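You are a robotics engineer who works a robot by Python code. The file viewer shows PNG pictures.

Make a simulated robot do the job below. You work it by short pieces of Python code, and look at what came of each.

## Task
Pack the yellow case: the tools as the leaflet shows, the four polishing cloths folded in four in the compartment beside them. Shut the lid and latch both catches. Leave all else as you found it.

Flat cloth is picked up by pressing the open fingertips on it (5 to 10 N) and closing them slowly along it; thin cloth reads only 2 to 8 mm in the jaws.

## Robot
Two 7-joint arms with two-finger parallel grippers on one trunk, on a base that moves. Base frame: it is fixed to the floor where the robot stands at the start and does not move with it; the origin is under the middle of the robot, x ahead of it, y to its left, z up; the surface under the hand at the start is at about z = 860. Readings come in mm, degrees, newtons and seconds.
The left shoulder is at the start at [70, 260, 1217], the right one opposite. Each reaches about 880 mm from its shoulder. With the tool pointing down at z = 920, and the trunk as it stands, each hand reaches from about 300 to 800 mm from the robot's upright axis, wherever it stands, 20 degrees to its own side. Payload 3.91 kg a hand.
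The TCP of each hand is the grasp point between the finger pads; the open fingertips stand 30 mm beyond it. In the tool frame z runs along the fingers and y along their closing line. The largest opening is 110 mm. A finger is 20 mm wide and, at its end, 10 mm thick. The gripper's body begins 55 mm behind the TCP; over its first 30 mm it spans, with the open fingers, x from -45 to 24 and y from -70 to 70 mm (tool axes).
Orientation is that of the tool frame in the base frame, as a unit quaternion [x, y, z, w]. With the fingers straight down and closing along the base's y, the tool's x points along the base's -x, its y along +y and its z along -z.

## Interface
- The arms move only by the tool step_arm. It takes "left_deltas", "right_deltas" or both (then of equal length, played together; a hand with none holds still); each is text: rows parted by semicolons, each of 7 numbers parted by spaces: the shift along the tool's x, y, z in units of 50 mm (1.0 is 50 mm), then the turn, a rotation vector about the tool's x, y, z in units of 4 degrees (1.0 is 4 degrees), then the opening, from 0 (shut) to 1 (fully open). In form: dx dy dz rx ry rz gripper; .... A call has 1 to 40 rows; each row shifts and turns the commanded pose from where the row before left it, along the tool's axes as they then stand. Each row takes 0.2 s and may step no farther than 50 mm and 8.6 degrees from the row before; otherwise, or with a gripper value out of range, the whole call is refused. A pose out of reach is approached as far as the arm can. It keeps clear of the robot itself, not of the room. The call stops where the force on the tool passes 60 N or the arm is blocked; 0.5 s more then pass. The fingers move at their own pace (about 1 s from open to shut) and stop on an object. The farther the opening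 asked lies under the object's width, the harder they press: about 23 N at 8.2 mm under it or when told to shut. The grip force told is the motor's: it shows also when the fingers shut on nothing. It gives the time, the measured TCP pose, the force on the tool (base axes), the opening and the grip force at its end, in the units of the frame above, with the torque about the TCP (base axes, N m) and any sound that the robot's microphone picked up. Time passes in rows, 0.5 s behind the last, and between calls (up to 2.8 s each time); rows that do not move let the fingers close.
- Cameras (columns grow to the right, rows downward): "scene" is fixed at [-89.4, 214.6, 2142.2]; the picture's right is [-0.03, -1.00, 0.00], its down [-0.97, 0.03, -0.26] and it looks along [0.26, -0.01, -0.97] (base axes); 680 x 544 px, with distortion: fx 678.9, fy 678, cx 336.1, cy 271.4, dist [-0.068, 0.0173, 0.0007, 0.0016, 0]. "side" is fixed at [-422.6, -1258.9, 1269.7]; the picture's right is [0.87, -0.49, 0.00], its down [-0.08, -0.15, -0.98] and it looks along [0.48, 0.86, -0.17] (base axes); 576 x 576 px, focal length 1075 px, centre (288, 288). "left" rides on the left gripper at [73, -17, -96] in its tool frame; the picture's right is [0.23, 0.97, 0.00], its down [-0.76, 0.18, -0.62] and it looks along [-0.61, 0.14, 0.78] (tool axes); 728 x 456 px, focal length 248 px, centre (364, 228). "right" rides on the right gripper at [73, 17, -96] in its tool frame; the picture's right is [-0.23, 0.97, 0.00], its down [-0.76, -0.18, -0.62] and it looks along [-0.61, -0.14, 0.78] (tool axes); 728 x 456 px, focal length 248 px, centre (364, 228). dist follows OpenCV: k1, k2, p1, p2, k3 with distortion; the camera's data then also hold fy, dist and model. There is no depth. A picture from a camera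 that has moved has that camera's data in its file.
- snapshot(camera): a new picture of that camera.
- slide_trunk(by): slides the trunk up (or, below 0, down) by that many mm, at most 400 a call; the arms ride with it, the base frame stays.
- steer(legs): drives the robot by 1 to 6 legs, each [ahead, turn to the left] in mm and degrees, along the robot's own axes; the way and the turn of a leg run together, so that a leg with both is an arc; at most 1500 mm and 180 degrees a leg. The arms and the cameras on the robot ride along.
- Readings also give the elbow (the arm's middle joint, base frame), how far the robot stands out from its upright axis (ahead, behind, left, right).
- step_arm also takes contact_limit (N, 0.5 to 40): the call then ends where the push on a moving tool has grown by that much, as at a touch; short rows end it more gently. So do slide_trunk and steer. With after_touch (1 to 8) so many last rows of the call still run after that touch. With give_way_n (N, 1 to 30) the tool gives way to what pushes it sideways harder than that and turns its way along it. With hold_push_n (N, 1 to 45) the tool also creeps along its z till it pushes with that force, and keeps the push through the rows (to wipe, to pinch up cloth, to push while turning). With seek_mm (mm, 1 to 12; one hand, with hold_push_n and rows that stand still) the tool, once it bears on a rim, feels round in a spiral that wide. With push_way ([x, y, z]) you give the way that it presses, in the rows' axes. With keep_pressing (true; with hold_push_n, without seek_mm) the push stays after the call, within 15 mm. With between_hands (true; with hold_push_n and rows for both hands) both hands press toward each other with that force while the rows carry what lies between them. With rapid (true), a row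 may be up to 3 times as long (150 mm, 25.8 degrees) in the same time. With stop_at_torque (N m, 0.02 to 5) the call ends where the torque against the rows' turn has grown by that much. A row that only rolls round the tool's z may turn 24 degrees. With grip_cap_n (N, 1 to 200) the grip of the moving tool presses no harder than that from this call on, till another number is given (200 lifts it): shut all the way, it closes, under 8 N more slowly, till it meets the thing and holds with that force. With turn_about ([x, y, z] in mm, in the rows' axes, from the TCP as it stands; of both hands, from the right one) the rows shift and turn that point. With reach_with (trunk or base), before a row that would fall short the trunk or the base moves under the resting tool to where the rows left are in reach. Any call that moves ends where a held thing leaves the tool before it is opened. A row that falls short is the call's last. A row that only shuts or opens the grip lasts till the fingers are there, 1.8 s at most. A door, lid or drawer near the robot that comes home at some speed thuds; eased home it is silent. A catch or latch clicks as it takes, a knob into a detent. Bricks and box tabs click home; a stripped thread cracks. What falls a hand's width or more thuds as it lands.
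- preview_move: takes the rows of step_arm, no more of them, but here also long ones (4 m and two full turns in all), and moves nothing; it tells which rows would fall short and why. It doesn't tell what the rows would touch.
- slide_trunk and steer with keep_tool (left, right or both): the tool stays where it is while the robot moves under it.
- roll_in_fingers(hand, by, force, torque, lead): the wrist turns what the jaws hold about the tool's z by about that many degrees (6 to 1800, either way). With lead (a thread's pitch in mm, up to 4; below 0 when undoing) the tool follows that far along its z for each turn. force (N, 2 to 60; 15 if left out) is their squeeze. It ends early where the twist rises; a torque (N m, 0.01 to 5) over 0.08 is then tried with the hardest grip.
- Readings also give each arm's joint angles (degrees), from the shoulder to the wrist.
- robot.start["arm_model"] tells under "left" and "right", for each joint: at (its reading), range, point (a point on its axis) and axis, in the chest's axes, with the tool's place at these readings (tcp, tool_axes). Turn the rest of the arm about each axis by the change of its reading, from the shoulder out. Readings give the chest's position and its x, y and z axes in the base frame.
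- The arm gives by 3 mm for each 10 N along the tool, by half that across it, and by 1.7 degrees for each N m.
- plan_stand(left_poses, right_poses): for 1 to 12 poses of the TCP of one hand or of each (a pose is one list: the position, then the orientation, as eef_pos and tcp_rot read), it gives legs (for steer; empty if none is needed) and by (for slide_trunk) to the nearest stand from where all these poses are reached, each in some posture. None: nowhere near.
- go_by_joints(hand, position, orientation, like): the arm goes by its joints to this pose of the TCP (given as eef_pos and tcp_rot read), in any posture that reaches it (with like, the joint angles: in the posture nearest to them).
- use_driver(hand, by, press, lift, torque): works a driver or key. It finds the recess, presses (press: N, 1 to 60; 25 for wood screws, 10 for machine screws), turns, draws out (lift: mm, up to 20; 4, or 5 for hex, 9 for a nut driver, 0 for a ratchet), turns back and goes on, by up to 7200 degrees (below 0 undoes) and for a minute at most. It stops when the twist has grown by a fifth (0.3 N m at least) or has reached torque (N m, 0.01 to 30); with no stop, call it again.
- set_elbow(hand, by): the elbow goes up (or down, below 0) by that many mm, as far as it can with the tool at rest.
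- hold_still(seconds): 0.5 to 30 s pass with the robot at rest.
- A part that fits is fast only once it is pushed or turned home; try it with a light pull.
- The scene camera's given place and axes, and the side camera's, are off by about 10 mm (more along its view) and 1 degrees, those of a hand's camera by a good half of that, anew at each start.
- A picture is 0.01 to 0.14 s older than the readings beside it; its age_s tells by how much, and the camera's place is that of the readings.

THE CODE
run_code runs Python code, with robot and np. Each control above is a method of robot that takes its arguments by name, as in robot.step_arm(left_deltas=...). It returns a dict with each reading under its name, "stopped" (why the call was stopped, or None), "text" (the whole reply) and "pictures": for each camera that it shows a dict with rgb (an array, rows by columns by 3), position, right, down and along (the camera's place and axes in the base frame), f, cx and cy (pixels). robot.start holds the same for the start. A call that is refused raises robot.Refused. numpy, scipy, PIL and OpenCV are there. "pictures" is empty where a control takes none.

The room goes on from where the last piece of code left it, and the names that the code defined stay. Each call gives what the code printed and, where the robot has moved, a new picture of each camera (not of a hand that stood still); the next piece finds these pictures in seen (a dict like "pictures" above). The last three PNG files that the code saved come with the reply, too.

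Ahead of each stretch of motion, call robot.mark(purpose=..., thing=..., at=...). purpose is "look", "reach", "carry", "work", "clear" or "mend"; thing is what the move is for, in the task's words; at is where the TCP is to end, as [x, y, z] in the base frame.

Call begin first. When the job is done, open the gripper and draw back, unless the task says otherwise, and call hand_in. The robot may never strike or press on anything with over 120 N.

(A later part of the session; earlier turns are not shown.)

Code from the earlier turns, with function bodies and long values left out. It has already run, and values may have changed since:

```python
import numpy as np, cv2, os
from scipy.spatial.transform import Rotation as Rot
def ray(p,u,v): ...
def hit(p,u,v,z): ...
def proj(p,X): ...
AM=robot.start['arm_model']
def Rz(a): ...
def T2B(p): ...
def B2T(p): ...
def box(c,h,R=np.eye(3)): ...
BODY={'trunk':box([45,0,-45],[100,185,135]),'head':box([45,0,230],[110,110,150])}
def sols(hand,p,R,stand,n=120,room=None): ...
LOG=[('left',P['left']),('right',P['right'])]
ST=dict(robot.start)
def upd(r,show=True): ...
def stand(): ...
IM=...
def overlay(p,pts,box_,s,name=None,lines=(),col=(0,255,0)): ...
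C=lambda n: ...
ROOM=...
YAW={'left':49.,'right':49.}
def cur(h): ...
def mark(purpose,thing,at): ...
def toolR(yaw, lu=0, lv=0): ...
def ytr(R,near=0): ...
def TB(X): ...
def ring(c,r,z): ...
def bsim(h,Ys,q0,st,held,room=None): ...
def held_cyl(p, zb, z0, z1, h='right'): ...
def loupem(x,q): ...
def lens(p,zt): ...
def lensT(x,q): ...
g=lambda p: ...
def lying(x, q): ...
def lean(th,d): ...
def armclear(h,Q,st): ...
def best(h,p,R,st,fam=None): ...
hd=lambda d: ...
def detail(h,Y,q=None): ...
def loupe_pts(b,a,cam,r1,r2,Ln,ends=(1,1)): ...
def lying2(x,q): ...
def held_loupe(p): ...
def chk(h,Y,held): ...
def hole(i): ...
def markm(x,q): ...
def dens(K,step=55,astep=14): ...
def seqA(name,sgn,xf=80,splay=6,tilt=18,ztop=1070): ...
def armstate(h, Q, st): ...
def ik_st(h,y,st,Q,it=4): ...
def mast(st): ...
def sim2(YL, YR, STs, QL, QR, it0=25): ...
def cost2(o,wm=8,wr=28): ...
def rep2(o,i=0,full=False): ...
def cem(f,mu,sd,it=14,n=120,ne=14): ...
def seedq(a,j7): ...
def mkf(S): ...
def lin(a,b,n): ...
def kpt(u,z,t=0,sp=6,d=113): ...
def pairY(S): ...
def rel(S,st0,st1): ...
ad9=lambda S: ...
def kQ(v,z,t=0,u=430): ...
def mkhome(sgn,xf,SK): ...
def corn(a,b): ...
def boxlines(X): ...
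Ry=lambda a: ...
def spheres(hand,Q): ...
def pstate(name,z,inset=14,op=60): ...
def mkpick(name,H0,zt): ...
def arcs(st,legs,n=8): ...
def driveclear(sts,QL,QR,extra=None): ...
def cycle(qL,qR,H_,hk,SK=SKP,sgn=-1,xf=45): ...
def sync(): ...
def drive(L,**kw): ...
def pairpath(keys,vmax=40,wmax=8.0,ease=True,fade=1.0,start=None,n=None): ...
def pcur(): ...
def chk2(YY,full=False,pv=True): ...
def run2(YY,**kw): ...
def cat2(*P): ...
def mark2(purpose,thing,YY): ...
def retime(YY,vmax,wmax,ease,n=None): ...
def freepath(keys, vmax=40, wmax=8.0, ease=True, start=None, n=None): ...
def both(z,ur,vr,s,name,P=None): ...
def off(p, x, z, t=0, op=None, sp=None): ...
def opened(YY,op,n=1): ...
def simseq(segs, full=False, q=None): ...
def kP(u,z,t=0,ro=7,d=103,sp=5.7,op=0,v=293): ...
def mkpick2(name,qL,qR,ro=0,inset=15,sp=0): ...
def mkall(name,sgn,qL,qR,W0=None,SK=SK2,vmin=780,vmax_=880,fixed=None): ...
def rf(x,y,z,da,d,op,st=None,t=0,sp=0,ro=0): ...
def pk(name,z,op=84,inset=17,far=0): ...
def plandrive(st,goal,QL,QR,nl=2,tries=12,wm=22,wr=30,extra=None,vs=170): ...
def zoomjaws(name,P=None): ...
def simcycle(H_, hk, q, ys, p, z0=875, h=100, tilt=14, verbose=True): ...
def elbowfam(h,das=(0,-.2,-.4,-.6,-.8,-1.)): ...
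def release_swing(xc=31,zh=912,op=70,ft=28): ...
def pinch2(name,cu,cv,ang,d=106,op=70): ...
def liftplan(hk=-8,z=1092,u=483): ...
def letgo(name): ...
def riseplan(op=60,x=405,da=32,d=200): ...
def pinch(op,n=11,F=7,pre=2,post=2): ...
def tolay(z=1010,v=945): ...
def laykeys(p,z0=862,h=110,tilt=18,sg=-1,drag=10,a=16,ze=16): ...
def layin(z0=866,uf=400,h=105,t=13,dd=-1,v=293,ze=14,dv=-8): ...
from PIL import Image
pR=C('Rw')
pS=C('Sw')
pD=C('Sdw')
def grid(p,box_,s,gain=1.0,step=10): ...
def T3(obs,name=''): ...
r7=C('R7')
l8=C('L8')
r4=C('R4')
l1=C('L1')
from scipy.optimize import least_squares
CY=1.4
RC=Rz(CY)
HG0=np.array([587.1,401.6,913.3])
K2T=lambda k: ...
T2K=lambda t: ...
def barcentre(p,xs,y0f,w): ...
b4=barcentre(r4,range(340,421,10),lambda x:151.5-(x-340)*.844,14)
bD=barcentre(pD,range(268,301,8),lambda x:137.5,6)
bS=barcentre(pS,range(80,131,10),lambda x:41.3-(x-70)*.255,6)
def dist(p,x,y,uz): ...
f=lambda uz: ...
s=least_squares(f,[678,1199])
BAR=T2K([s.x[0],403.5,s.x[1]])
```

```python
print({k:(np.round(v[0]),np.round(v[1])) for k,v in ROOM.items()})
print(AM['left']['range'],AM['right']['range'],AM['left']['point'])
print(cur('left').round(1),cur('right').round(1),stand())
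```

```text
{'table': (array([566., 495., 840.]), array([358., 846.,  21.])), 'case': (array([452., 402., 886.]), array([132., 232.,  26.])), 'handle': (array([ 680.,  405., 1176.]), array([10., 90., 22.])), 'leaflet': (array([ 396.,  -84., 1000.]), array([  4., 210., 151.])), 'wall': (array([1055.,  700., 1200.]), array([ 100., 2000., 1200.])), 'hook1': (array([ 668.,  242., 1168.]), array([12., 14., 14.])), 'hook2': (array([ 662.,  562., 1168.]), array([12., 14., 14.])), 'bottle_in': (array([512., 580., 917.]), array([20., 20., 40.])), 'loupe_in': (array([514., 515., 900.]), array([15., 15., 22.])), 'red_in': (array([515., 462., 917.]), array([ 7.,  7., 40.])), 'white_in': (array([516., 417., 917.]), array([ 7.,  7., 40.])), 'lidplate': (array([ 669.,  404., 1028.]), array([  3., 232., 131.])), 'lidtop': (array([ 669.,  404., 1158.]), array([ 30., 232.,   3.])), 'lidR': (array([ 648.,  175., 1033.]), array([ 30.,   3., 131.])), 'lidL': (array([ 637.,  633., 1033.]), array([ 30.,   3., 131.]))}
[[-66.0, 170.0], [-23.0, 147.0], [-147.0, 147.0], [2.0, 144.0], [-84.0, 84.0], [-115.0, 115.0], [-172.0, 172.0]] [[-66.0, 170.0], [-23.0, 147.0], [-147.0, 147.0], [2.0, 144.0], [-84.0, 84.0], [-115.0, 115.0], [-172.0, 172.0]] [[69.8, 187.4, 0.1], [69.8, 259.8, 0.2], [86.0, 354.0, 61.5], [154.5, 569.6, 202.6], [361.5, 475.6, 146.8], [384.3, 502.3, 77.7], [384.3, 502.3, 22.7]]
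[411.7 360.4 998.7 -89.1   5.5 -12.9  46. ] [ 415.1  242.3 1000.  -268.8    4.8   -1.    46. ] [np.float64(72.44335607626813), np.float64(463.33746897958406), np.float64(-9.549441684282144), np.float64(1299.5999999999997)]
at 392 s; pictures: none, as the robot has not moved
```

```python
print({k:(np.round(v[0]),np.round(v[1])) for k,v in BODY.items()})
ROOM_OPEN=dict(ROOM)
ROOM_SHUT={k:v for k,v in ROOM.items() if k in('table','leaflet','wall')}
ROOM_SHUT['case']=box(K2T([-131,0,3]),[130,232,55],RC)
RB=299.4;PH0=17.95;PH1=-84.25
Rx=lambda a:Rot.from_euler('x',a,degrees=True).as_matrix()
def hpose(phi,lam,sig,vv,op,yaw=90,dep=10,near=90,dr=0):
    # hand on the handle bar: lam = lean toward +u, sig = lean toward +v
    R=RC@Ry(-lam)@Rx(sig)@toolR(yaw);p=K2T([(RB+dr)*np.sin(np.radians(phi)),vv,(RB+dr)*np.cos(np.radians(phi))])-dep*R[:,2]
    return np.r_[p,ytr(R,near),op]
PIV={'right':np.array([320.7,236,897.5]),'left':np.array([313.4,555.4,897.6])}
def cpose(h,th,lam,op,dep=8,a=59,b=-11.1,back=0,dv=0):
    R=RC@Ry(-lam)@toolR(180);t=np.radians(th);k=np.array([-a*np.cos(t)+b*np.sin(t),dv,a*np.sin(t)+b*np.cos(t)])
    p=PIV[h]+RC@k-(30-dep+back)*R[:,2]
    return np.r_[p,ytr(R,180 if h=='right' else -180),op]
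def feas(h,y,st,room):
    Q,dr,db,el=sols(h,y[:3],toolR(*y[3:6]),st,60,room)
    if not len(Q): return '   --    '
    rg=np.array(AM[h]['range']);mg=(np.minimum(Q-rg[:,0],rg[:,1]-Q)).min(1);k=Q[:,2]<-40
    if not k.any(): return '  other  '
    sc=np.minimum(mg,20)+np.minimum(db,10)+np.minimum(dr,15)-1000*~k;i=sc.argmax()
    return '%2d/%3d/%2d'%(mg[i],db[i],min(dr[i],99))
import time;t0=time.time()
for st in ([72,463,-9.5,1300],[-30,470,-5,1300],[-100,470,0,1300],[-170,470,0,1300],[-100,470,0,1200],[-100,470,0,1400]):
    print(st)
    print('  H0',[feas('right',hpose(PH0,l,s,-30,0),st,ROOM_OPEN) for l in(0,20,40) for s in(0,25)])
    print('  H1',[feas('right',hpose(PH1,l,s,-30,0),st,ROOM_SHUT) for l in(40,55,70) for s in(0,30)])
    for h in('left','right'): print('  C',h,[feas(h,cpose(h,th,l,0),st,ROOM_SHUT) for th,l in((3.5,30),(3.5,45),(3.5,60),(90,20),(90,45))])
print(time.time()-t0)
```

```text
{'trunk': (array([ 45.,   0., -45.]), array([100., 185., 135.])), 'head': (array([ 45.,   0., 230.]), array([110., 110., 150.]))}
[72, 463, -9.5, 1300]
  H0 [' 5/-17/58', '25/ 24/54', '16/ 10/55', '27/ 46/51', '21/ 11/50', '26/ 59/46']
  H1 ['   --    ', '   --    ', ' 2/-14/61', '   --    ', ' 9/ 17/35', ' 5/ 69/31']
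  C left ['   --    ', ' 5/-16/61', '14/ 18/46', '   --    ', '   --    ']
  C right ['   --    ', '   --    ', ' 3/ 62/47', '   --    ', '   --    ']
[-30, 470, -5, 1300]
  H0 ['  other  ', ' 2/ 10/54', '12/  0/55', '30/ 36/51', '23/ 20/50', '20/ 46/46']
  H1 [' 2/ 12/48', '   --    ', ' 2/-12/61', ' 3/ 46/56', '11/ 12/35', ' 8/ 71/31']
  C left ['   --    ', ' 2/-25/61', '13/  4/46', '   --    ', '   --    ']
  C right ['   --    ', '   --    ', ' 5/ 78/47', '   --    ', '   --    ']
[-100, 470, 0, 1300]
  H0 ['   --    ', '   --    ', '  other  ', '20/ 20/51', '24/ 25/50', '26/ 57/46']
  H1 [' 7/ 66/54', ' 6/ 96/47', ' 4/ 41/61', ' 7/ 80/56', '14/ 20/35', '11/ 89/31']
  C left [' 4/ 35/75', ' 2/ 34/61', ' 7/ 10/46', '12/ 19/62', ' 2/ 32/73']
  C right [' 2/ 82/75', ' 3/ 69/61', ' 2/ 82/47', ' 4/ 63/63', '   --    ']
[-170, 470, 0, 1300]
  H0 ['   --    ', '   --    ', '   --    ', '   --    ', '  other  ', '25/ 28/46']
  H1 ['14/ 53/54', '16/ 82/47', '15/ 64/61', '16/ 94/56', '21/ 19/35', '20/ 92/31']
  C left ['10/ 39/75', '12/ 58/61', ' 7/  8/46', '15/ 23/62', '10/ 59/73']
  C right ['11/ 75/75', '10/ 97/61', ' 5/ 86/47', '16/ 78/63', ' 8/ 99/73']
[-100, 470, 0, 1200]
  H0 ['   --    ', '   --    ', '  other  ', ' 4/ 17/51', '21/ 14/50', '23/ 48/46']
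  H1 ['   --    ', '   --    ', '   --    ', '   --    ', '   --    ', '   --    ']
  C left ['   --    ', '   --    ', '   --    ', ' 6/  9/62', '   --    ']
  C right ['   --    ', '   --    ', '   --    ', '   --    ', '   --    ']
[-100, 470, 0, 1400]
  H0 ['   --    ', '   --    ', ' 2/  2/56', '22/ 34/51', '23/ 37/50', '42/ 60/46']
  H1 ['21/ 67/54', '21/ 87/47', '10/ 46/61', '25/ 89/56', '29/ 30/35', '23/ 86/31']
  C left ['20/ 53/75', '12/ 45/61', ' 2/ 12/46', '16/ 21/62', '13/ 55/73']
  C right ['18/ 87/75', ' 7/ 90/61', ' 8/ 86/47', '16/ 80/63', '13/ 81/73']
4.915623903274536
at 392 s; pictures: none, as the robot has not moved
```

```python
def lidroom(phi):
    # room with the lid at bar angle phi
    a=phi-PH1;R=RC@Ry(a);rm={k:ROOM_OPEN[k] for k in('table','case','leaflet','wall')}
    P=lambda k:HG0+R@np.array(k,float)
    rm['lid']=box(P([-131,0,29]),[130,232,29],R)
    rm['handle']=box(P([-283,0,30]),[22,77,7],R)
    rm['hook1']=box(P([-270,-159.5,20]),[10,13,5],R);rm['hook2']=box(P([-270,159.5,20]),[10,13,5],R)
    return rm
def lin(a,b,n): return np.array(a)+np.outer(np.arange(1,n+1)/n,np.array(b)-np.array(a))
def ride(y,s0,s1):
    dh=s1[2]-s0[2];y2=y.copy();y2[:2]=s1[:2]+(Rz(dh)@np.r_[y[:2]-s0[:2],0])[:2];y2[2]+=s1[3]-s0[3];y2[3]+=dh;y2[4:6]=(Rz(dh)@np.r_[y[4:6],0])[:2];return y2
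S0=np.array(stand());YL0=cur('left');YR0=cur('right');YR0[3]+=360;YAW['right']+=360
def build(x,dz):
    a,t,l0,l1,s0,s1,vv,cl0,cl1,cr0,cr1=x
    st=arcs(S0,[(a,t)],1)[-1];st[3]+=dz
    yl=ride(YL0,S0,st);yr=ride(YR0,S0,st)
    H=[hpose(PH0+(PH1-PH0)*k,l0+(l1-l0)*k,s0+(s1-s0)*k,vv,0) for k in np.linspace(0,1,7)]
    pre=hpose(PH0,l0,s0,vv,40,dep=70);via=(yr+pre)/2;via[2]=pre[2]-15;via[0]-=30
    W=cpose('left',3.5,cl0,60,back=90)
    R=np.vstack([yr,lin(yr,via,2),lin(via,pre,2),H]);L=np.vstack([yl,lin(yl,W,5),[W]*6]);ph=[PH0]*5+list(np.linspace(PH0,PH1,7))
    CL=[cpose('left',3.5+86.5*k,cl0+(cl1-cl0)*k,0) for k in(0,.5,1)];R=np.vstack([R,[H[-1]]*3]);L=np.vstack([L,CL])
    out=hpose(PH1,l1,s1,vv,40,dep=50);WR=cpose('right',3.5,cr0,60,back=60);CR=[cpose('right',3.5+86.5*k,cr0+(cr1-cr0)*k,0) for k in(0,.5,1)]
    WL=cpose('left',90,cl1,60,back=70)
    R=np.vstack([R,out,lin(out,WR,4),CR]);L=np.vstack([L,[WL]*8]);ph+=[PH1]*11
    return L,R,st,ph
def simL(YL,YR,sts,ph,QL,QR,it0=4):
    global ROOM
    n,N,_=YL.shape;o={k:np.zeros((n,N)) for k in('mgL','mgR','drL','drR','dbL','dbR','aa','whoL','whoR','jL','jR')};o['QL']=np.zeros((n,N,7));o['QR']=np.zeros((n,N,7));Q={'L':QL,'R':QR}
    for i in range(N):
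        SS={};ROOM=lidroom(ph[i])
        for k,h,Y in(('L','left',YL),('R','right',YR)):
            Q[k],ok=ik_st(h,Y[:,i,:],sts,Q[k],it0 if i==0 else 5);S,r,D,db,mg=armstate(h,Q[k],sts);SS[k]=S
            o['mg'+k][:,i]=mg.min(1)-20*(~ok);o['j'+k][:,i]=mg.argmin(1)+1;o['dr'+k][:,i]=D.min(1);o['who'+k][:,i]=D.argmin(1);o['db'+k][:,i]=db;o['Q'+k][:,i]=Q[k]
        o['aa'][:,i]=(np.linalg.norm(SS['L'][:,:,None]-SS['R'][:,None],axis=-1)-r[:,None]-r[None]).min((1,2))
    o['mast']=mast(sts)[:,None];return o
def cost(X,dz):
    B=[build(x,dz) for x in X];n=len(X)
    o=simL(np.array([b[0] for b in B]),np.array([b[1] for b in B]),np.array([b[2] for b in B]),B[0][3],np.tile(ST['left_joint angles'],(n,1)),np.tile(ST['right_joint angles'],(n,1)))
    P=lambda a,m:(np.maximum(0,m-a[:,1:])**2).sum(1)
    c=P(o['mgL'],12)+P(o['mgR'],12)+.3*(P(o['drL'],25)+P(o['drR'],25)+P(o['dbL'],15)+P(o['dbR'],15)+P(o['aa'],25))
    c+=.02*np.abs(X[:,0])+.1*np.abs(X[:,1])+.02*((X[:,2]-20)**2+(X[:,3]-65)**2)+.005*(X[:,4]**2+X[:,5]**2)+.05*np.maximum(0,np.abs(X[:,6])-35)**2
    c+=.02*((X[:,7]-50)**2+(X[:,8]-30)**2+(X[:,9]-50)**2+(X[:,10]-30)**2)
    return c,o
res={}
for dz in(0,100):
    t0=time.time();b=cem(lambda X:cost(X,dz),[-210,5,35,60,20,15,-20,45,30,45,30],[40,10,10,10,12,12,20,10,10,10,10],it=10,n=80,ne=10);res[dz]=b
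    print(dz,round(b[0],1),b[1].round(),build(b[1],dz)[2].round(),round(time.time()-t0));c,o=cost(b[1][None],dz);rep2(o,full=True)
```

```text
0 92.4 [-276.    4.   61.   54.   12.   21.  -37.   14.   12.   26.   36.] [-201.  499.   -5. 1300.] 7
  L margin 14 (j5 @6) room 41 (handle @12) body 14 maxdq 21 [  95.   -6. -105.  121.  -68.  -16.  135.] [ 107.   12. -112.  116.  -70.   -5.   20.]
  R margin 8 (j4 @0) room 34 (lid @5) body 24 maxdq 40 [ 104.   18. -120.  136.  -64.  -12.  102.] [ 101.   30. -132.  124.  -46.  -46.  -14.]
  arms 35 @0 mast 461
0 [  95.   -6. -105.  121.  -68.  -16.  135.] 15 181 13 | [ 104.   18. -120.  136.  -64.  -12.  102.] 8 174 56 | 34
1 [  97.   -3. -107.  123.  -69.  -16.  116.] 15 178 18 | [ 117.   22. -113.  128.  -64.   -6.   91.] 16 237 61 | 75
2 [  99.   -1. -109.  124.  -69.  -15.   96.] 15 175 22 | [ 123.   24. -109.  112.  -62.   -5.   77.] 21 229 62 | 124
3 [ 100.    2. -112.  125.  -69.  -15.   75.] 14 172 26 | [ 115.   20. -110.   90.  -49.  -14.   58.] 34 166 57 | 198
4 [ 101.    4. -114.  125.  -70.  -15.   55.] 14 169 30 | [ 105.   11. -110.   60.  -29.  -12.   39.] 34 93 44 | 247
5 [ 103.    6. -116.  126.  -70.  -15.   34.] 13 164 35 | [  98.   -1. -113.   32.  -25.    1.   33.] 22 34 23 | 207
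6 [ 103.    6. -116.  126.  -70.  -15.   34.] 13 164 35 | [ 105.   15. -108.   72.  -31.  -18.   41.] 38 48 51 | 239
7 [ 103.    6. -116.  126.  -70.  -15.   34.] 13 164 35 | [ 107.   24. -107.   96.  -36.  -29.   50.] 47 52 66 | 187
8 [ 103.    6. -116.  126.  -70.  -15.   34.] 13 118 35 | [ 106.   29. -108.  114.  -39.  -40.   57.] 29 51 75 | 155
9 [ 103.    6. -116.  126.  -70.  -15.   34.] 13 69 35 | [  99.   32. -111.  126.  -35.  -52.   56.] 18 51 81 | 109
10 [ 103.    6. -116.  126.  -70.  -15.   34.] 13 79 35 | [  82.   37. -111.  129.  -14.  -60.   29.] 15 50 89 | 100
11 [ 103.    6. -116.  126.  -70.  -15.   34.] 13 114 35 | [  63.   39. -111.  123.   17.  -55.   -5.] 21 51 90 | 109
12 [  91.    7. -122.  114.  -65.  -24.   22.] 18 41 37 | [  63.   39. -111.  123.   17.  -55.   -5.] 21 51 90 | 104
13 [  96.    8. -119.  116.  -67.  -18.   22.] 17 61 40 | [  63.   39. -111.  123.   17.  -55.   -5.] 21 51 90 | 99
14 [  99.   11. -117.  110.  -66.  -11.   14.] 18 59 43 | [  63.   39. -111.  123.   17.  -55.   -5.] 21 51 90 | 103
15 [ 107.   12. -112.  116.  -70.   -5.   20.] 14 127 43 | [  62.   44. -111.  130.   22.  -58.  -12.] 13 84 97 | 131
16 [ 107.   12. -112.  116.  -70.   -5.   20.] 14 127 43 | [  78.   42. -119.  132.   -8.  -61.    3.] 11 89 97 | 135
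17 [ 107.   12. -112.  116.  -70.   -5.   20.] 14 127 43 | [  92.   35. -128.  133.  -32.  -57.   15.] 10 90 87 | 144
18 [ 107.   12. -112.  116.  -70.   -5.   20.] 14 127 43 | [  99.   30. -133.  133.  -44.  -50.   11.] 10 92 79 | 161
19 [ 107.   12. -112.  116.  -70.   -5.   20.] 14 127 43 | [ 103.   27. -135.  132.  -51.  -41.   -3.] 11 99 74 | 183
20 [ 107.   12. -112.  116.  -70.   -5.   20.] 14 127 43 | [  94.   29. -134.  121.  -44.  -42.  -15.] 19 52 77 | 201
21 [ 107.   12. -112.  116.  -70.   -5.   20.] 14 127 43 | [  99.   29. -134.  126.  -47.  -45.  -10.] 17 67 77 | 182
22 [ 107.   12. -112.  116.  -70.   -5.   20.] 14 127 43 | [ 101.   30. -132.  124.  -46.  -46.  -14.] 20 63 78 | 171
100 46.0 [-269.   11.   41.   54.   18.   20.  -32.   22.   17.   35.   26.] [-196.  481.    2. 1400.] 7
  L margin 16 (j5 @0) room 49 (handle @12) body 14 maxdq 21 [  95.   -6. -105.  121.  -68.  -16.  135.] [  97.    2. -122.  109.  -62.  -19.   15.]
  R margin 8 (j4 @0) room 48 (lid @5) body 22 maxdq 54 [ 104.   18. -120.  136.  -64.  -12.  102.] [ 57.  44. -81. 114. -71. -51. -32.]
  arms 35 @0 mast 468
0 [  95.   -6. -105.  121.  -68.  -16.  135.] 15 261 13 | [ 104.   18. -120.  136.  -64.  -12.  102.] 8 251 56 | 34
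1 [  95.   -5. -110.  121.  -68.  -20.  115.] 15 244 14 | [ 112.   25. -116.  125.  -63.   -7.   88.] 18 247 68 | 76
2 [  94.   -5. -114.  121.  -68.  -24.   94.] 15 227 15 | [ 115.   28. -113.  111.  -60.   -4.   73.] 24 224 72 | 150
3 [  93.   -5. -119.  120.  -68.  -28.   74.] 16 209 15 | [ 108.   25. -112.   85.  -49.   -3.   55.] 34 175 68 | 245
4 [  92.   -6. -124.  119.  -67.  -32.   53.] 16 188 15 | [ 101.   14. -113.   49.  -37.    9.   40.] 37 104 50 | 258
5 [  90.   -6. -129.  117.  -66.  -36.   33.] 16 167 14 | [  91.   -2. -125.   13.  -30.   29.   40.] 11 48 22 | 192
6 [  90.   -6. -129.  117.  -66.  -36.   33.] 16 167 14 | [ 86.  23. -79.  67. -51. -18.  27.] 33 52 65 | 286
7 [  90.   -6. -129.  117.  -66.  -36.   33.] 16 167 14 | [ 82.  32. -78.  95. -54. -31.  39.] 29 51 80 | 226
8 [  90.   -6. -129.  117.  -66.  -36.   33.] 16 152 14 | [ 76.  37. -79. 113. -54. -44.  47.] 30 51 88 | 170
9 [  90.   -6. -129.  117.  -66.  -36.   33.] 16 101 14 | [ 65.  41. -82. 124. -41. -57.  37.] 20 51 93 | 122
10 [  90.   -6. -129.  117.  -66.  -36.   33.] 16 100 14 | [ 44.  43. -87. 123.   9. -60. -12.] 20 51 96 | 96
11 [  90.   -6. -129.  117.  -66.  -36.   33.] 16 122 14 | [ 33.  39. -92. 112.  33. -48. -32.] 31 51 89 | 105
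12 [  80.   -3. -133.  100.  -54.  -39.   12.] 20 49 19 | [ 33.  39. -92. 112.  33. -48. -32.] 31 51 89 | 94
13 [  86.   -1. -129.  104.  -57.  -32.   13.] 22 63 23 | [ 33.  39. -92. 112.  33. -48. -32.] 31 51 89 | 93
14 [  89.    1. -127.   98.  -55.  -22.    6.] 24 61 27 | [ 33.  39. -92. 112.  33. -48. -32.] 31 51 89 | 94
15 [  97.    2. -122.  109.  -62.  -19.   15.] 22 128 29 | [ 30.  42. -93. 120.  41. -50. -40.] 23 85 94 | 119
16 [  97.    2. -122.  109.  -62.  -19.   15.] 22 128 29 | [ 33.  45. -95. 123.  39. -57. -58.] 21 90 99 | 127
17 [  97.    2. -122.  109.  -62.  -19.   15.] 22 128 29 | [ 37.  48. -99. 125.  34. -64. -73.] 18 93 104 | 141
18 [  97.    2. -122.  109.  -62.  -19.   15.] 22 128 29 | [  43.   51. -102.  127.   18.  -70.  -78.] 17 98 109 | 162
19 [  97.    2. -122.  109.  -62.  -19.   15.] 22 128 29 | [ 49.  51. -96. 128. -34. -73. -53.] 16 109 109 | 191
20 [  97.    2. -122.  109.  -62.  -19.   15.] 22 128 29 | [  48.   49. -101.  115.  -10.  -65.  -73.] 28 62 105 | 204
21 [  97.    2. -122.  109.  -62.  -19.   15.] 22 128 29 | [ 51.  47. -85. 119. -57. -62. -40.] 25 67 102 | 178
22 [  97.    2. -122.  109.  -62.  -19.   15.] 22 128 29 | [ 57.  44. -81. 114. -71. -51. -32.] 13 65 97 | 165
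at 392 s; pictures: none, as the robot has not moved
```

```python
def cost(X,dz):
    B=[build(x,dz) for x in X];n=len(X)
    o=simL(np.array([b[0] for b in B]),np.array([b[1] for b in B]),np.array([b[2] for b in B]),B[0][3],np.tile(ST['left_joint angles'],(n,1)),np.tile(ST['right_joint angles'],(n,1)))
    P=lambda a,m:(np.maximum(0,m-a[:,1:])**2).sum(1)
    c=P(o['mgL'],11)+P(o['mgR'],11)+.3*(P(o['drL'],25)+P(o['drR'],25)+P(o['dbL'],10)+P(o['dbR'],10)+P(o['aa'],25))+.3*P(o['QR'][...,3],48)
    c+=.02*np.abs(X[:,0])+.1*np.abs(X[:,1])+.02*((X[:,2]-25)**2+(X[:,3]-62)**2)+.005*(X[:,4]**2+X[:,5]**2)+.05*np.maximum(0,np.abs(X[:,6])-35)**2
    c+=.02*((X[:,7]-45)**2+(X[:,8]-25)**2+(X[:,9]-45)**2+(X[:,10]-25)**2)+.002*(np.diff(o['QR'],axis=1)**2).sum((1,2))
    return c,o
for dz in(0,50,100):
    t0=time.time();b=cem(lambda X:cost(X,dz),[-230,5,40,58,15,15,-25,30,20,35,25],[30,8,8,8,10,10,15,8,8,8,8],it=12,n=80,ne=10);res[dz]=b
    print(dz,round(b[0],1),b[1].round(),build(b[1],dz)[2].round(),round(time.time()-t0));c,o=cost(b[1][None],dz);rep2(o,full=dz==100)
```

```text
0 92.8 [-274.   12.   56.   48.   14.   44.  -30.   21.   19.   17.   25.] [-201.  481.    2. 1300.] 7
  L margin 12 (j5 @11) room 48 (handle @12) body 14 maxdq 20 [  95.   -6. -105.  121.  -68.  -16.  135.] [ 107.    5. -113.  117.  -70.  -12.   20.]
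  R margin 8 (j4 @0) room 31 (hook1 @13) body 44 maxdq 32 [ 104.   18. -120.  136.  -64.  -12.  102.] [ 101.   37. -127.  125.  -57.  -34.   -7.]
  arms 35 @0 mast 473
50 76.3 [-270.   13.   52.   47.   15.   32.  -24.   25.   24.   23.   24.] [-197.  477.    4. 1350.] 7
  L margin 13 (j5 @5) room 52 (handle @12) body 11 maxdq 21 [  95.   -6. -105.  121.  -68.  -16.  135.] [ 101.   -0. -119.  117.  -69.  -25.   24.]
  R margin 8 (j4 @0) room 40 (lid @5) body 48 maxdq 32 [ 104.   18. -120.  136.  -64.  -12.  102.] [  94.   38. -128.  122.  -53.  -39.  -11.]
  arms 35 @0 mast 466
100 71.6 [-243.   11.   47.   41.    9.   21.  -31.   23.   21.   27.   26.] [-170.  481.    1. 1400.] 6
  L margin 13 (j5 @9) room 50 (handle @12) body 10 maxdq 23 [  95.   -6. -105.  121.  -68.  -16.  135.] [  96.   -1. -123.  118.  -68.  -29.   28.]
  R margin 8 (j4 @0) room 45 (lid @5) body 39 maxdq 32 [ 104.   18. -120.  136.  -64.  -12.  102.] [  87.   34. -132.  120.  -44.  -47.  -16.]
  arms 35 @0 mast 443
0 [  95.   -6. -105.  121.  -68.  -16.  135.] 15 251 13 | [ 104.   18. -120.  136.  -64.  -12.  102.] 8 243 56 | 34
1 [  95.   -6. -110.  122.  -69.  -21.  116.] 15 236 13 | [ 112.   22. -116.  127.  -65.   -9.   93.] 16 241 61 | 67
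2 [  94.   -6. -115.  123.  -69.  -25.   98.] 14 220 13 | [ 116.   23. -114.  115.  -63.   -9.   83.] 20 232 63 | 133
3 [  93.   -7. -120.  123.  -70.  -30.   79.] 14 204 12 | [ 111.   22. -114.   94.  -54.  -14.   66.] 29 178 61 | 214
4 [  91.   -8. -125.  123.  -70.  -34.   61.] 13 187 11 | [ 103.   15. -114.   67.  -40.  -13.   50.] 38 104 52 | 260
5 [  89.   -9. -130.  122.  -71.  -38.   42.] 13 167 9 | [  97.    8. -116.   48.  -35.   -5.   44.] 30 45 39 | 245
6 [  89.   -9. -130.  122.  -71.  -38.   42.] 13 167 9 | [ 102.   20. -113.   80.  -40.  -19.   54.] 41 53 59 | 261
7 [  89.   -9. -130.  122.  -71.  -38.   42.] 13 167 9 | [ 104.   27. -112.  102.  -45.  -30.   63.] 39 52 71 | 208
8 [  89.   -9. -130.  122.  -71.  -38.   42.] 13 153 9 | [ 101.   30. -114.  118.  -46.  -40.   71.] 26 52 77 | 158
9 [  89.   -9. -130.  122.  -71.  -38.   42.] 13 102 9 | [  93.   31. -117.  127.  -42.  -53.   70.] 17 51 80 | 124
10 [  89.   -9. -130.  122.  -71.  -38.   42.] 13 100 9 | [  76.   37. -117.  126.  -17.  -61.   40.] 17 51 88 | 95
11 [  89.   -9. -130.  122.  -71.  -38.   42.] 13 122 9 | [  60.   38. -119.  117.   13.  -55.   10.] 27 51 88 | 106
12 [  79.   -3. -133.  104.  -58.  -42.   19.] 19 49 17 | [  60.   38. -119.  117.   13.  -55.   10.] 27 51 88 | 93
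13 [  84.   -2. -130.  109.  -62.  -38.   22.] 20 64 20 | [  60.   38. -119.  117.   13.  -55.   10.] 27 51 88 | 96
14 [  88.    0. -128.  106.  -60.  -32.   15.] 23 63 26 | [  60.   38. -119.  117.   13.  -55.   10.] 27 51 88 | 93
15 [  96.   -1. -123.  118.  -68.  -29.   28.] 16 131 24 | [  60.   42. -120.  125.   18.  -58.    5.] 19 85 95 | 113
16 [  96.   -1. -123.  118.  -68.  -29.   28.] 16 131 24 | [  67.   43. -125.  127.    5.  -62.   -2.] 17 88 97 | 118
17 [  96.   -1. -123.  118.  -68.  -29.   28.] 16 131 24 | [  74.   41. -130.  128.  -13.  -64.   -3.] 15 88 94 | 128
18 [  96.   -1. -123.  118.  -68.  -29.   28.] 16 131 24 | [  81.   36. -135.  129.  -31.  -64.   -2.] 14 91 87 | 147
19 [  96.   -1. -123.  118.  -68.  -29.   28.] 16 131 24 | [  85.   30. -140.  129.  -44.  -62.   -5.] 13 100 79 | 175
20 [  96.   -1. -123.  118.  -68.  -29.   28.] 16 131 24 | [  76.   34. -136.  117.  -29.  -58.  -27.] 17 54 85 | 192
21 [  96.   -1. -123.  118.  -68.  -29.   28.] 16 131 24 | [  82.   34. -133.  122.  -42.  -55.  -16.] 20 66 86 | 172
22 [  96.   -1. -123.  118.  -68.  -29.   28.] 16 131 24 | [  87.   34. -132.  120.  -44.  -47.  -16.] 22 65 86 | 164
at 392 s; pictures: none, as the robot has not moved
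```

```python
for x,dz in (([-205,10,33,52,12,20,-30,25,20,30,25],100),([-215,10,33,52,12,20,-30,25,20,30,25],100),([-215,14,33,52,12,20,-30,25,20,30,25],100),([-205,16,33,52,12,20,-30,25,20,30,25],100),([-215,16,35,52,5,20,-30,25,20,30,25],110),([-205,20,30,52,5,15,-30,25,20,30,25],110)):
    c,o=cost(np.array([x],float),dz);print(x,dz,build(x,dz)[2].round(),c.round());print('  mgL',o['mgL'][0].round().astype(int).tolist(),'\n  dbL',o['dbL'][0].round().astype(int).tolist(),'\n  mgR',o['mgR'][0].round().astype(int).tolist(),'\n  dbR',o['dbR'][0].round().astype(int).tolist(),o['QR'][0,5].round(),o['drL'].min().round(),o['drR'].min().round())
```

```text
[-205, 10, 33, 52, 12, 20, -30, 25, 20, 30, 25] 100 [-132.  480.    0. 1400.] [6212.]
  mgL [16, 14, 13, 10, 7, 4, 4, 4, 4, 4, 4, 4, 15, 17, 22, 14, 14, 14, 14, 14, 14, 14, 14] 
  dbL [14, 12, 9, 4, -1, -8, -8, -8, -8, -8, -8, -8, 8, 14, 24, 20, 20, 20, 20, 20, 20, 20, 20] 
  mgR [8, 18, 21, 27, 35, 28, 38, 36, 20, 11, -20, -20, -20, -20, -20, 4, 4, 5, 9, 1, 17, 17, 19] 
  dbR [57, 63, 65, 59, 45, 34, 60, 72, 76, 75, 33, 24, 24, 24, 24, 41, 49, 55, 63, 54, 88, 87, 87] [ 100.    5. -118.   44.  -44.   13.   46.] 52.0 49.0
[-215, 10, 33, 52, 12, 20, -30, 25, 20, 30, 25] 100 [-142.  480.    0. 1400.] [3337.]
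  mgL [16, 15, 13, 11, 8, 6, 6, 6, 6, 6, 6, 6, 16, 18, 23, 15, 15, 15, 15, 15, 15, 15, 15] 
  dbL [14, 12, 9, 6, 1, -4, -4, -4, -4, -4, -4, -4, 10, 16, 25, 22, 22, 22, 22, 22, 22, 22, 22] 
  mgR [8, 18, 21, 28, 33, 25, 37, 36, 22, 12, -6, 26, 26, 26, 26, 19, 15, 13, 11, -20, -20, 0, 0] 
  dbR [57, 63, 64, 59, 43, 30, 59, 72, 77, 78, 94, 87, 87, 87, 87, 91, 95, 100, 106, 95, 82, 17, -2] [  99.    2. -120.   37.  -43.   16.   45.] 52.0 49.0
[-215, 14, 33, 52, 12, 20, -30, 25, 20, 30, 25] 100 [-142.  473.    4. 1400.] [2766.]
  mgL [16, 15, 14, 12, 10, 7, 7, 7, 7, 7, 7, 7, 15, 17, 20, 17, 17, 17, 17, 17, 17, 17, 17] 
  dbL [14, 12, 9, 6, 1, -4, -4, -4, -4, -4, -4, -4, 8, 13, 21, 19, 19, 19, 19, 19, 19, 19, 19] 
  mgR [8, 17, 20, 27, 35, 33, 37, 35, 18, 9, -20, 0, 0, 0, 0, 6, 7, 10, 9, -14, 11, 16, 18] 
  dbR [57, 66, 69, 66, 54, 44, 67, 78, 81, 79, 47, 30, 30, 30, 30, 50, 58, 67, 80, 56, 87, 87, 89] [ 101.   10. -118.   48.  -44.   10.   48.] 52.0 52.0
[-205, 16, 33, 52, 12, 20, -30, 25, 20, 30, 25] 100 [-132.  469.    6. 1400.] [1127.]
  mgL [16, 15, 14, 11, 8, 5, 5, 5, 5, 5, 5, 5, 13, 15, 19, 16, 16, 16, 16, 16, 16, 16, 16] 
  dbL [14, 12, 8, 4, -1, -7, -7, -7, -7, -7, -7, -7, 6, 11, 18, 16, 16, 16, 16, 16, 16, 16, 16] 
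  mgR [8, 16, 20, 26, 35, 37, 36, 32, 15, 6, 9, 7, 7, 7, 7, 11, 12, 9, 8, 7, 19, 13, 14] 
  dbR [57, 66, 71, 70, 62, 53, 72, 82, 82, 71, 58, 38, 38, 38, 38, 55, 64, 74, 88, 100, 103, 95, 99] [ 102.   16. -117.   57.  -45.    5.   51.] 52.0 51.0
[-215, 16, 35, 52, 5, 20, -30, 25, 20, 30, 25] 110 [-142.  469.    6. 1410.] [1617.]
  mgL [16, 15, 14, 12, 10, 7, 7, 7, 7, 7, 7, 7, 14, 16, 19, 18, 18, 18, 18, 18, 18, 18, 18] 
  dbL [14, 12, 9, 5, 1, -4, -4, -4, -4, -4, -4, -4, 7, 12, 18, 17, 17, 17, 17, 17, 17, 17, 17] 
  mgR [8, 17, 18, 23, 32, 33, 34, 31, 17, 9, 12, 2, 2, 2, 2, 7, 8, 10, 10, -13, 7, 16, 18] 
  dbR [57, 63, 65, 62, 52, 45, 65, 75, 75, 64, 52, 32, 32, 32, 32, 52, 60, 69, 82, 73, 87, 90, 92] [ 101.   11. -121.   53.  -47.    2.   53.] 52.0 52.0
[-205, 20, 30, 52, 5, 15, -30, 25, 20, 30, 25] 110 [-132.  462.   10. 1410.] [12305.]
  mgL [16, 15, 14, 11, 8, 5, 5, 5, 5, 5, 5, 5, 12, 14, 16, 16, 16, 16, 16, 16, 16, 16, 16] 
  dbL [14, 11, 8, 4, -1, -7, -7, -7, -7, -7, -7, -7, 3, 8, 13, 12, 12, 12, 12, 12, 12, 12, 12] 
  mgR [8, 16, 17, 21, 28, 32, 30, 26, 13, 1, -20, -20, -20, -20, -20, -20, -20, -20, -20, -13, -13, 10, 13] 
  dbR [57, 65, 69, 68, 59, 53, 71, 78, 72, 23, 8, 8, 9, 9, 9, 7, -14, -14, -14, 67, 76, 83, 90] [ 104.   16. -122.   57.  -51.    4.   56.] 52.0 53.0
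at 392 s; pictures: none, as the robot has not moved
```

```python
cands=[]
pts=np.array([T2B([u,v,0]) for u in(-250,-450) for v in(250,480,700)])
for i,(h,p) in enumerate(LOG):
    try: q=proj(p,pts)
    except Exception as e: continue
    ok=(q[:,0]>0)&(q[:,0]<728)&(q[:,1]>0)&(q[:,1]<260)
    if ok.sum()>=3: cands.append((i,h,int(ok.sum())))
for n,(h,p) in IM.items():
    if h in('left','right'):
        q=proj(p,pts);ok=(q[:,0]>0)&(q[:,0]<728)&(q[:,1]>0)&(q[:,1]<260)
        if ok.sum()>=2: print(n,ok.sum())
print(len(LOG),cands)
ang=np.radians(np.arange(0,361,10));circ=np.array([T2B([-170+280*np.cos(a),475+280*np.sin(a),0]) for a in ang])
overlay(pS,[],(0,0,680,544),1.3,'a.png',lines=[circ])
q=proj(pD,circ);print(q.min(0),q.max(0))
```

```text
R7 2
R8 6
R9 6
R10 5
R11 6
R12 6
Rw 5
104 [(17, 'right', 6), (18, 'right', 6), (19, 'right', 5), (20, 'right', 4), (21, 'right', 6), (22, 'right', 6), (23, 'right', 6), (26, 'right', 6), (27, 'right', 6), (28, 'right', 4), (29, 'right', 3), (30, 'right', 6), (31, 'right', 6), (38, 'right', 3), (40, 'right', 6), (41, 'right', 6), (44, 'right', 6), (45, 'right', 6), (47, 'right', 6), (48, 'left', 6), (50, 'left', 6), (53, 'right', 5), (55, 'right', 6), (62, 'left', 6), (64, 'left', 6), (67, 'right', 5), (69, 'right', 3), (71, 'right', 5), (72, 'right', 6), (74, 'right', 6), (76, 'right', 6), (78, 'right', 6), (79, 'left', 6), (81, 'left', 6), (84, 'right', 6), (86, 'right', 3), (88, 'right', 5), (89, 'right', 6), (97, 'right', 6), (98, 'left', 6), (100, 'left', 6), (103, 'right', 6)]
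[-316.38392987  797.4153542 ] [  58.53840074 1061.05613914]
at 392 s; pictures: a.png
```

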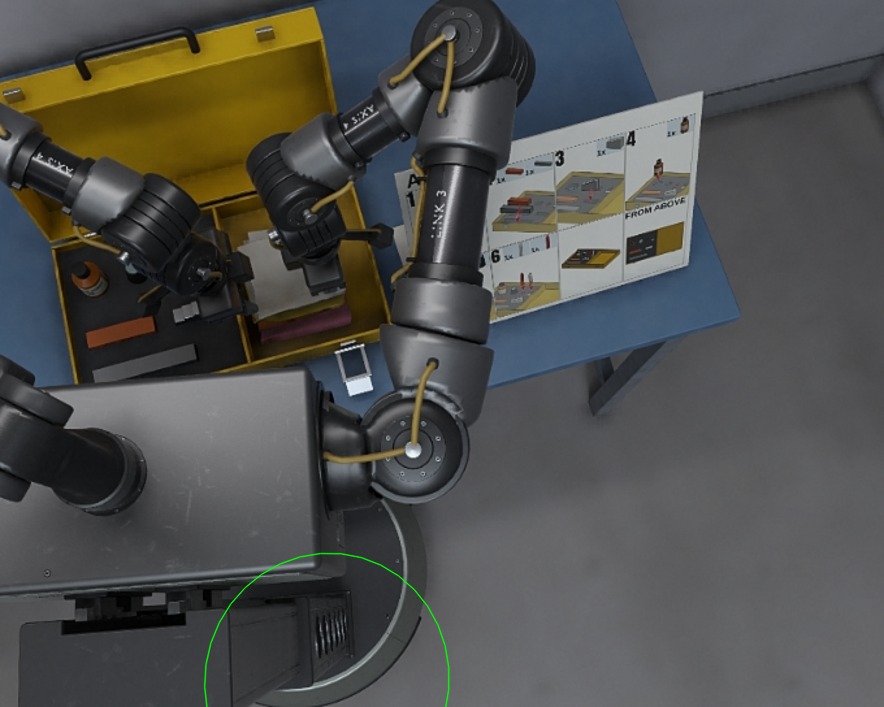

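```python
ims=[overlay(LOG[i][1],[],(0,0,728,456),.8,lines=[circ]) for i in(18,23,31,48,72,100)]
Image.fromarray(np.vstack([np.hstack(ims[0:2]),np.hstack(ims[2:4]),np.hstack(ims[4:6])])).save('a.png')
```

```text
at 392 s; pictures: a.png
```

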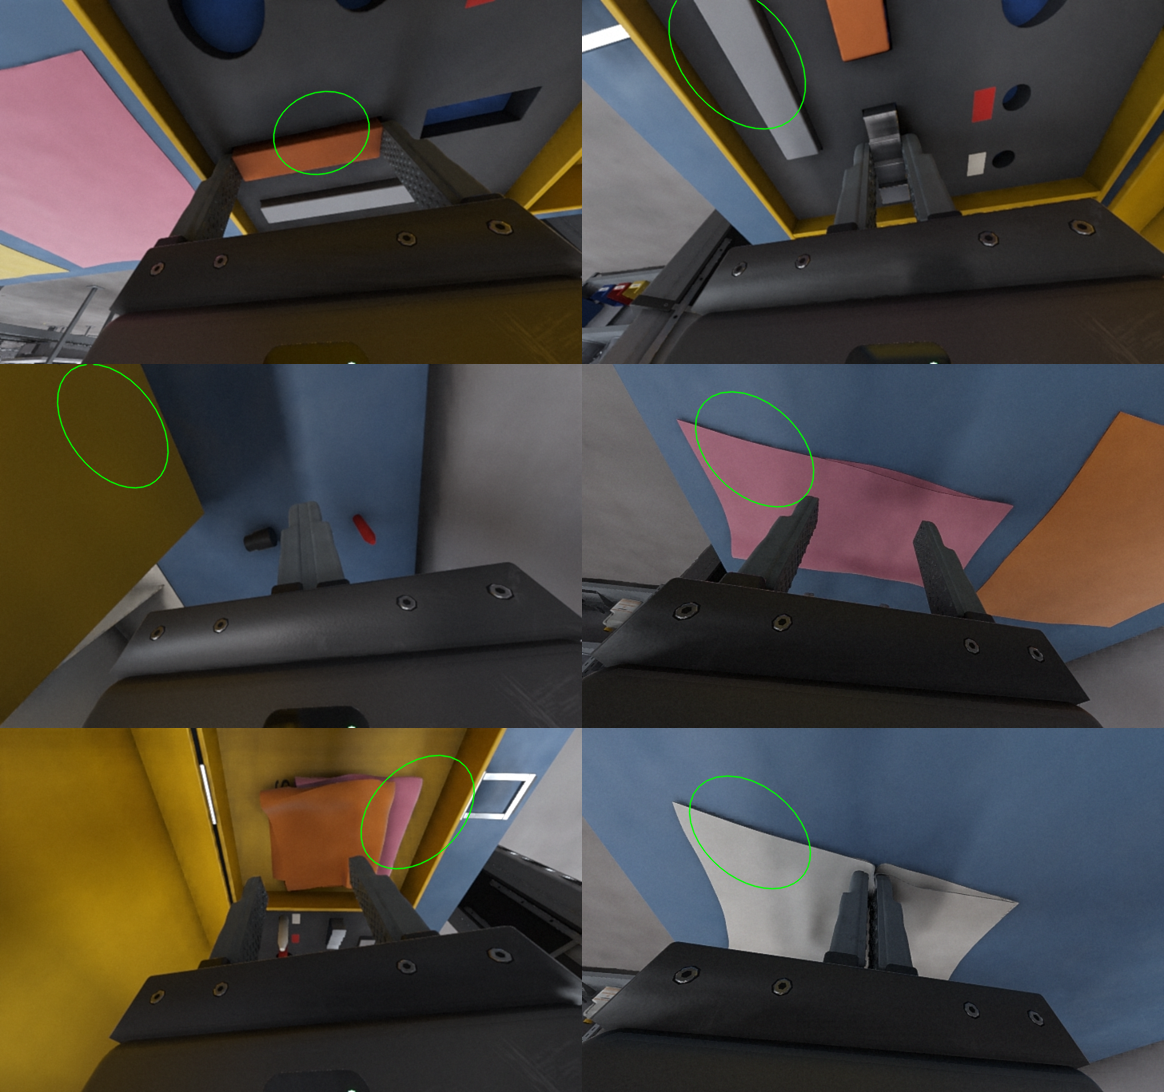

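```python
cands=[]
P=np.array([[u,v,z] for u in(-300,-450) for v in(250,480,700) for z in(0,300)],float)
allp=[(i,h,p) for i,(h,p) in enumerate(LOG)]+[(n,h,p) for n,(h,p) in IM.items() if h in('left','right')]
for i,h,p in allp:
    q=proj(p,P@TB.T if False else np.array([T2B(x) for x in P]));c=B2T(p['position']);t=(c[2]-861)/(c[2]-P[:,2]);u=c[0]+t*(P[:,0]-c[0])
    ok=(q[:,0]>0)&(q[:,0]<728)&(q[:,1]>0)&(q[:,1]<270)&(u<205)
    if ok.sum()>=4: cands.append((int(ok.sum()),str(i),p))
cands.sort(key=lambda c:-c[0]);print([(c[0],c[1]) for c in cands])
ims=[overlay(c[2],[],(0,0,728,456),.8,lines=[circ]) for c in cands[:6]]
while len(ims)<6: ims.append(ims[-1]*0)
Image.fromarray(np.vstack([np.hstack(ims[0:2]),np.hstack(ims[2:4]),np.hstack(ims[4:6])])).save('a.png')
overlay(C('S14'),[],(0,0,680,544),1.,'b.png',lines=[circ])
```

```text
[(8, '84'), (8, '103'), (6, '67')]
at 392 s; pictures: a.png, b.png
```

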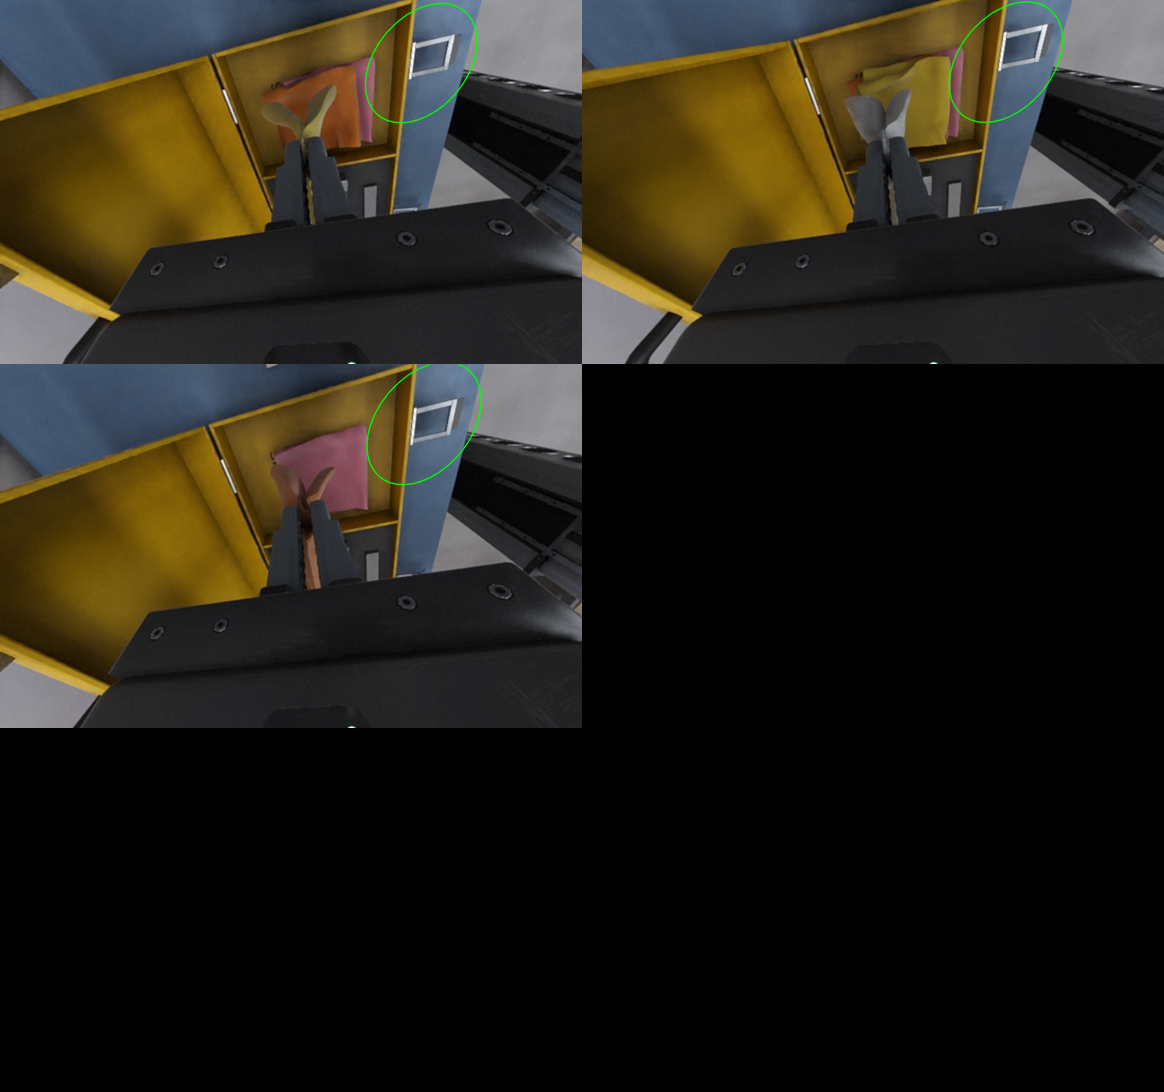

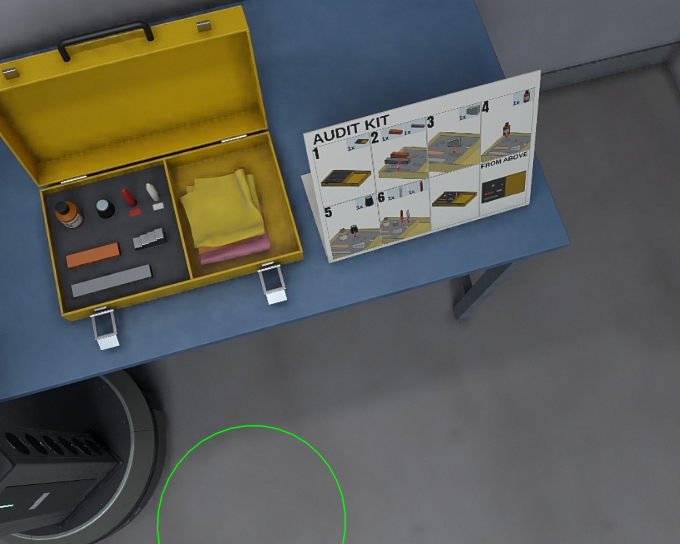

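```python
for x,dz in (([-238,13,38,45,10,30,-30,28,10,28,10],100),([-235,14,38,45,10,35,-30,28,10,28,10],100),([-235,14,38,50,10,35,-30,28,10,28,10],100),([-228,14,36,45,10,35,-30,28,10,28,10],100)):
    c,o=cost(np.array([x],float),dz);print(x,dz,build(x,dz)[2].round(),c.round());print('  mgL',o['mgL'][0].round().astype(int).tolist(),'\n  dbL',o['dbL'][0].round().astype(int).tolist(),'\n  mgR',o['mgR'][0].round().astype(int).tolist(),'\n  j6R',o['QR'][0,:,5].round().astype(int).tolist(),'\n  drR',o['drR'][0].round().astype(int).tolist(),o['QR'][0,5].round(),o['QR'][0,11].round(),o['drL'].min().round(),o['aa'].min().round())
ROOM=ROOM_OPEN
s1=S0.copy();s1[3]+=100
print([a.round() for a in driveclear(arcs(s1,[(-235,14)]),ST['left_joint angles'],ST['right_joint angles'])])
```

```text
[-238, 13, 38, 45, 10, 30, -30, 28, 10, 28, 10] 100 [-165.  476.    3. 1400.] [717.]
  mgL [16, 15, 14, 12, 10, 6, 6, 6, 6, 6, 6, 6, 15, 19, 23, 24, 24, 24, 24, 24, 24, 24, 24] 
  dbL [14, 12, 9, 6, 1, -4, -4, -4, -4, -4, -4, -4, 9, 18, 26, 27, 27, 27, 27, 27, 27, 27, 27] 
  mgR [8, 18, 20, 28, 37, 30, 40, 40, 24, 15, 17, 28, 28, 28, 28, 20, 17, 15, 13, 12, 22, 22, 28] 
  j6R [-12, -6, -3, -4, 2, 8, -10, -23, -36, -50, -53, -41, -41, -41, -41, -43, -52, -60, -66, -66, -62, -46, -25] 
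  drR [241, 235, 234, 167, 108, 53, 53, 52, 51, 50, 48, 48, 48, 48, 48, 79, 86, 90, 94, 102, 55, 64, 59] [  98.    7. -119.   41.  -41.    8.   45.] [  49.   45. -112.  116.   24.  -41.   -7.] 55.0 35.0
[-235, 14, 38, 45, 10, 35, -30, 28, 10, 28, 10] 100 [-162.  474.    4. 1400.] [806.]
  mgL [16, 15, 14, 12, 9, 6, 6, 6, 6, 6, 6, 6, 14, 18, 22, 24, 24, 24, 24, 24, 24, 24, 24] 
  dbL [14, 12, 9, 5, 0, -5, -5, -5, -5, -5, -5, -5, 8, 17, 24, 26, 26, 26, 26, 26, 26, 26, 26] 
  mgR [8, 17, 20, 27, 38, 32, 41, 40, 23, 15, 17, 29, 29, 29, 29, 22, 18, 14, 12, 11, 21, 21, 28] 
  j6R [-12, -6, -3, -5, 0, 6, -11, -23, -36, -48, -48, -34, -34, -34, -34, -35, -46, -56, -65, -68, -63, -47, -26] 
  drR [240, 233, 234, 166, 108, 53, 53, 51, 50, 48, 46, 44, 44, 44, 44, 75, 85, 90, 94, 102, 55, 64, 59] [  99.    9. -118.   45.  -41.    6.   46.] [  49.   47. -112.  115.   24.  -34.   -6.] 55.0 35.0
[-235, 14, 38, 50, 10, 35, -30, 28, 10, 28, 10] 100 [-162.  474.    4. 1400.] [809.]
  mgL [16, 15, 14, 12, 9, 6, 6, 6, 6, 6, 6, 6, 14, 18, 22, 24, 24, 24, 24, 24, 24, 24, 24] 
  dbL [14, 12, 9, 5, 0, -5, -5, -5, -5, -5, -5, -5, 8, 17, 24, 26, 26, 26, 26, 26, 26, 26, 26] 
  mgR [8, 17, 20, 27, 38, 32, 41, 39, 22, 14, 17, 30, 30, 30, 30, 23, 18, 15, 12, 11, 20, 21, 29] 
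  j6R [-12, -6, -3, -5, 0, 6, -12, -25, -39, -52, -48, -32, -32, -32, -32, -33, -45, -56, -66, -68, -63, -47, -26] 
  drR [240, 233, 234, 166, 108, 53, 53, 51, 50, 48, 46, 44, 44, 44, 44, 75, 86, 91, 95, 102, 55, 64, 59] [  99.    9. -118.   45.  -41.    6.   46.] [  45.   46. -111.  114.   32.  -32.  -15.] 55.0 35.0
[-228, 14, 36, 45, 10, 35, -30, 28, 10, 28, 10] 100 [-155.  473.    4. 1400.] [1078.]
  mgL [16, 15, 13, 11, 8, 5, 5, 5, 5, 5, 5, 5, 13, 18, 22, 23, 23, 23, 23, 23, 23, 23, 23] 
  dbL [14, 12, 8, 4, -1, -8, -8, -8, -8, -8, -8, -8, 6, 16, 24, 26, 26, 26, 26, 26, 26, 26, 26] 
  mgR [8, 17, 20, 27, 36, 32, 40, 39, 22, 14, 16, 28, 28, 28, 28, 21, 17, 14, 12, 10, 20, 20, 27] 
  j6R [-12, -6, -1, -3, 2, 7, -10, -22, -36, -49, -48, -34, -34, -34, -34, -35, -46, -57, -67, -69, -65, -48, -27] 
  drR [239, 230, 233, 163, 108, 54, 53, 51, 50, 48, 46, 44, 44, 44, 44, 75, 85, 90, 94, 102, 55, 64, 59] [ 100.    9. -119.   46.  -43.    7.   47.] [  47.   47. -111.  116.   25.  -34.   -8.] 55.0 35.0
[array([146., 151., 151., 151., 151., 155., 164., 176., 191.]), array([ 88., 107., 127., 148., 151., 152., 157., 165., 175.]), array([180., 213., 245., 278., 310., 343., 376., 403., 429.])]
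at 392 s; pictures: none, as the robot has not moved
```

```python
y=cur('right');y[2]+=100;mark('clear','white cloth',y)
r=robot.slide_trunk(by=100);upd(r);sync()
s0=np.array(stand());s1=arcs(s0,[(-240,13)],1)[-1]
mark('reach','lid',ride(cur('right'),s0,s1))
r=drive([(-240,13)]);print(cur('left').round(1),cur('right').round(1))
```

```text
t=394.2 stop=None
 left T[ 412.1  359.6 1098.3] F[-0.5 -0.2 -0.1] w45.9 g0.1 q[  96   -6 -106  121  -68  -16  135] el[ 540.  580. 1429.]
 right T[ 415.1  242.7 1098.7] F[0.5 0.2 0.5] w45.9 g0.1 q[ 105   17 -121  136  -64  -12  102] el[ 439.   50. 1479.] chest [  73.  463. 1399.] 
t=396.7 stop=None
 left T[ 186.7  450.8 1098.2] F[-0.3 -0.  -0.2] w45.9 g0.1 q[  96   -6 -106  121  -68  -16  135] el[ 263.  694. 1429.]
 right T[ 216.4  337.2 1099. ] F[0.3 0.3 0.4] w45.9 g0.0 q[ 105   17 -120  136  -64  -12  102] el[ 281.  153. 1480.] chest [-166.  476. 1399.] 
stand [-166.3  476.4    3.2 1398.8]
[ 186.7  450.8 1098.2  -76.4    8.1  -11.4   46. ] [ 216.4  337.2 1099.   104.1    4.8    0.1   46. ]
at 397 s; pictures: scene, right, left, side
```

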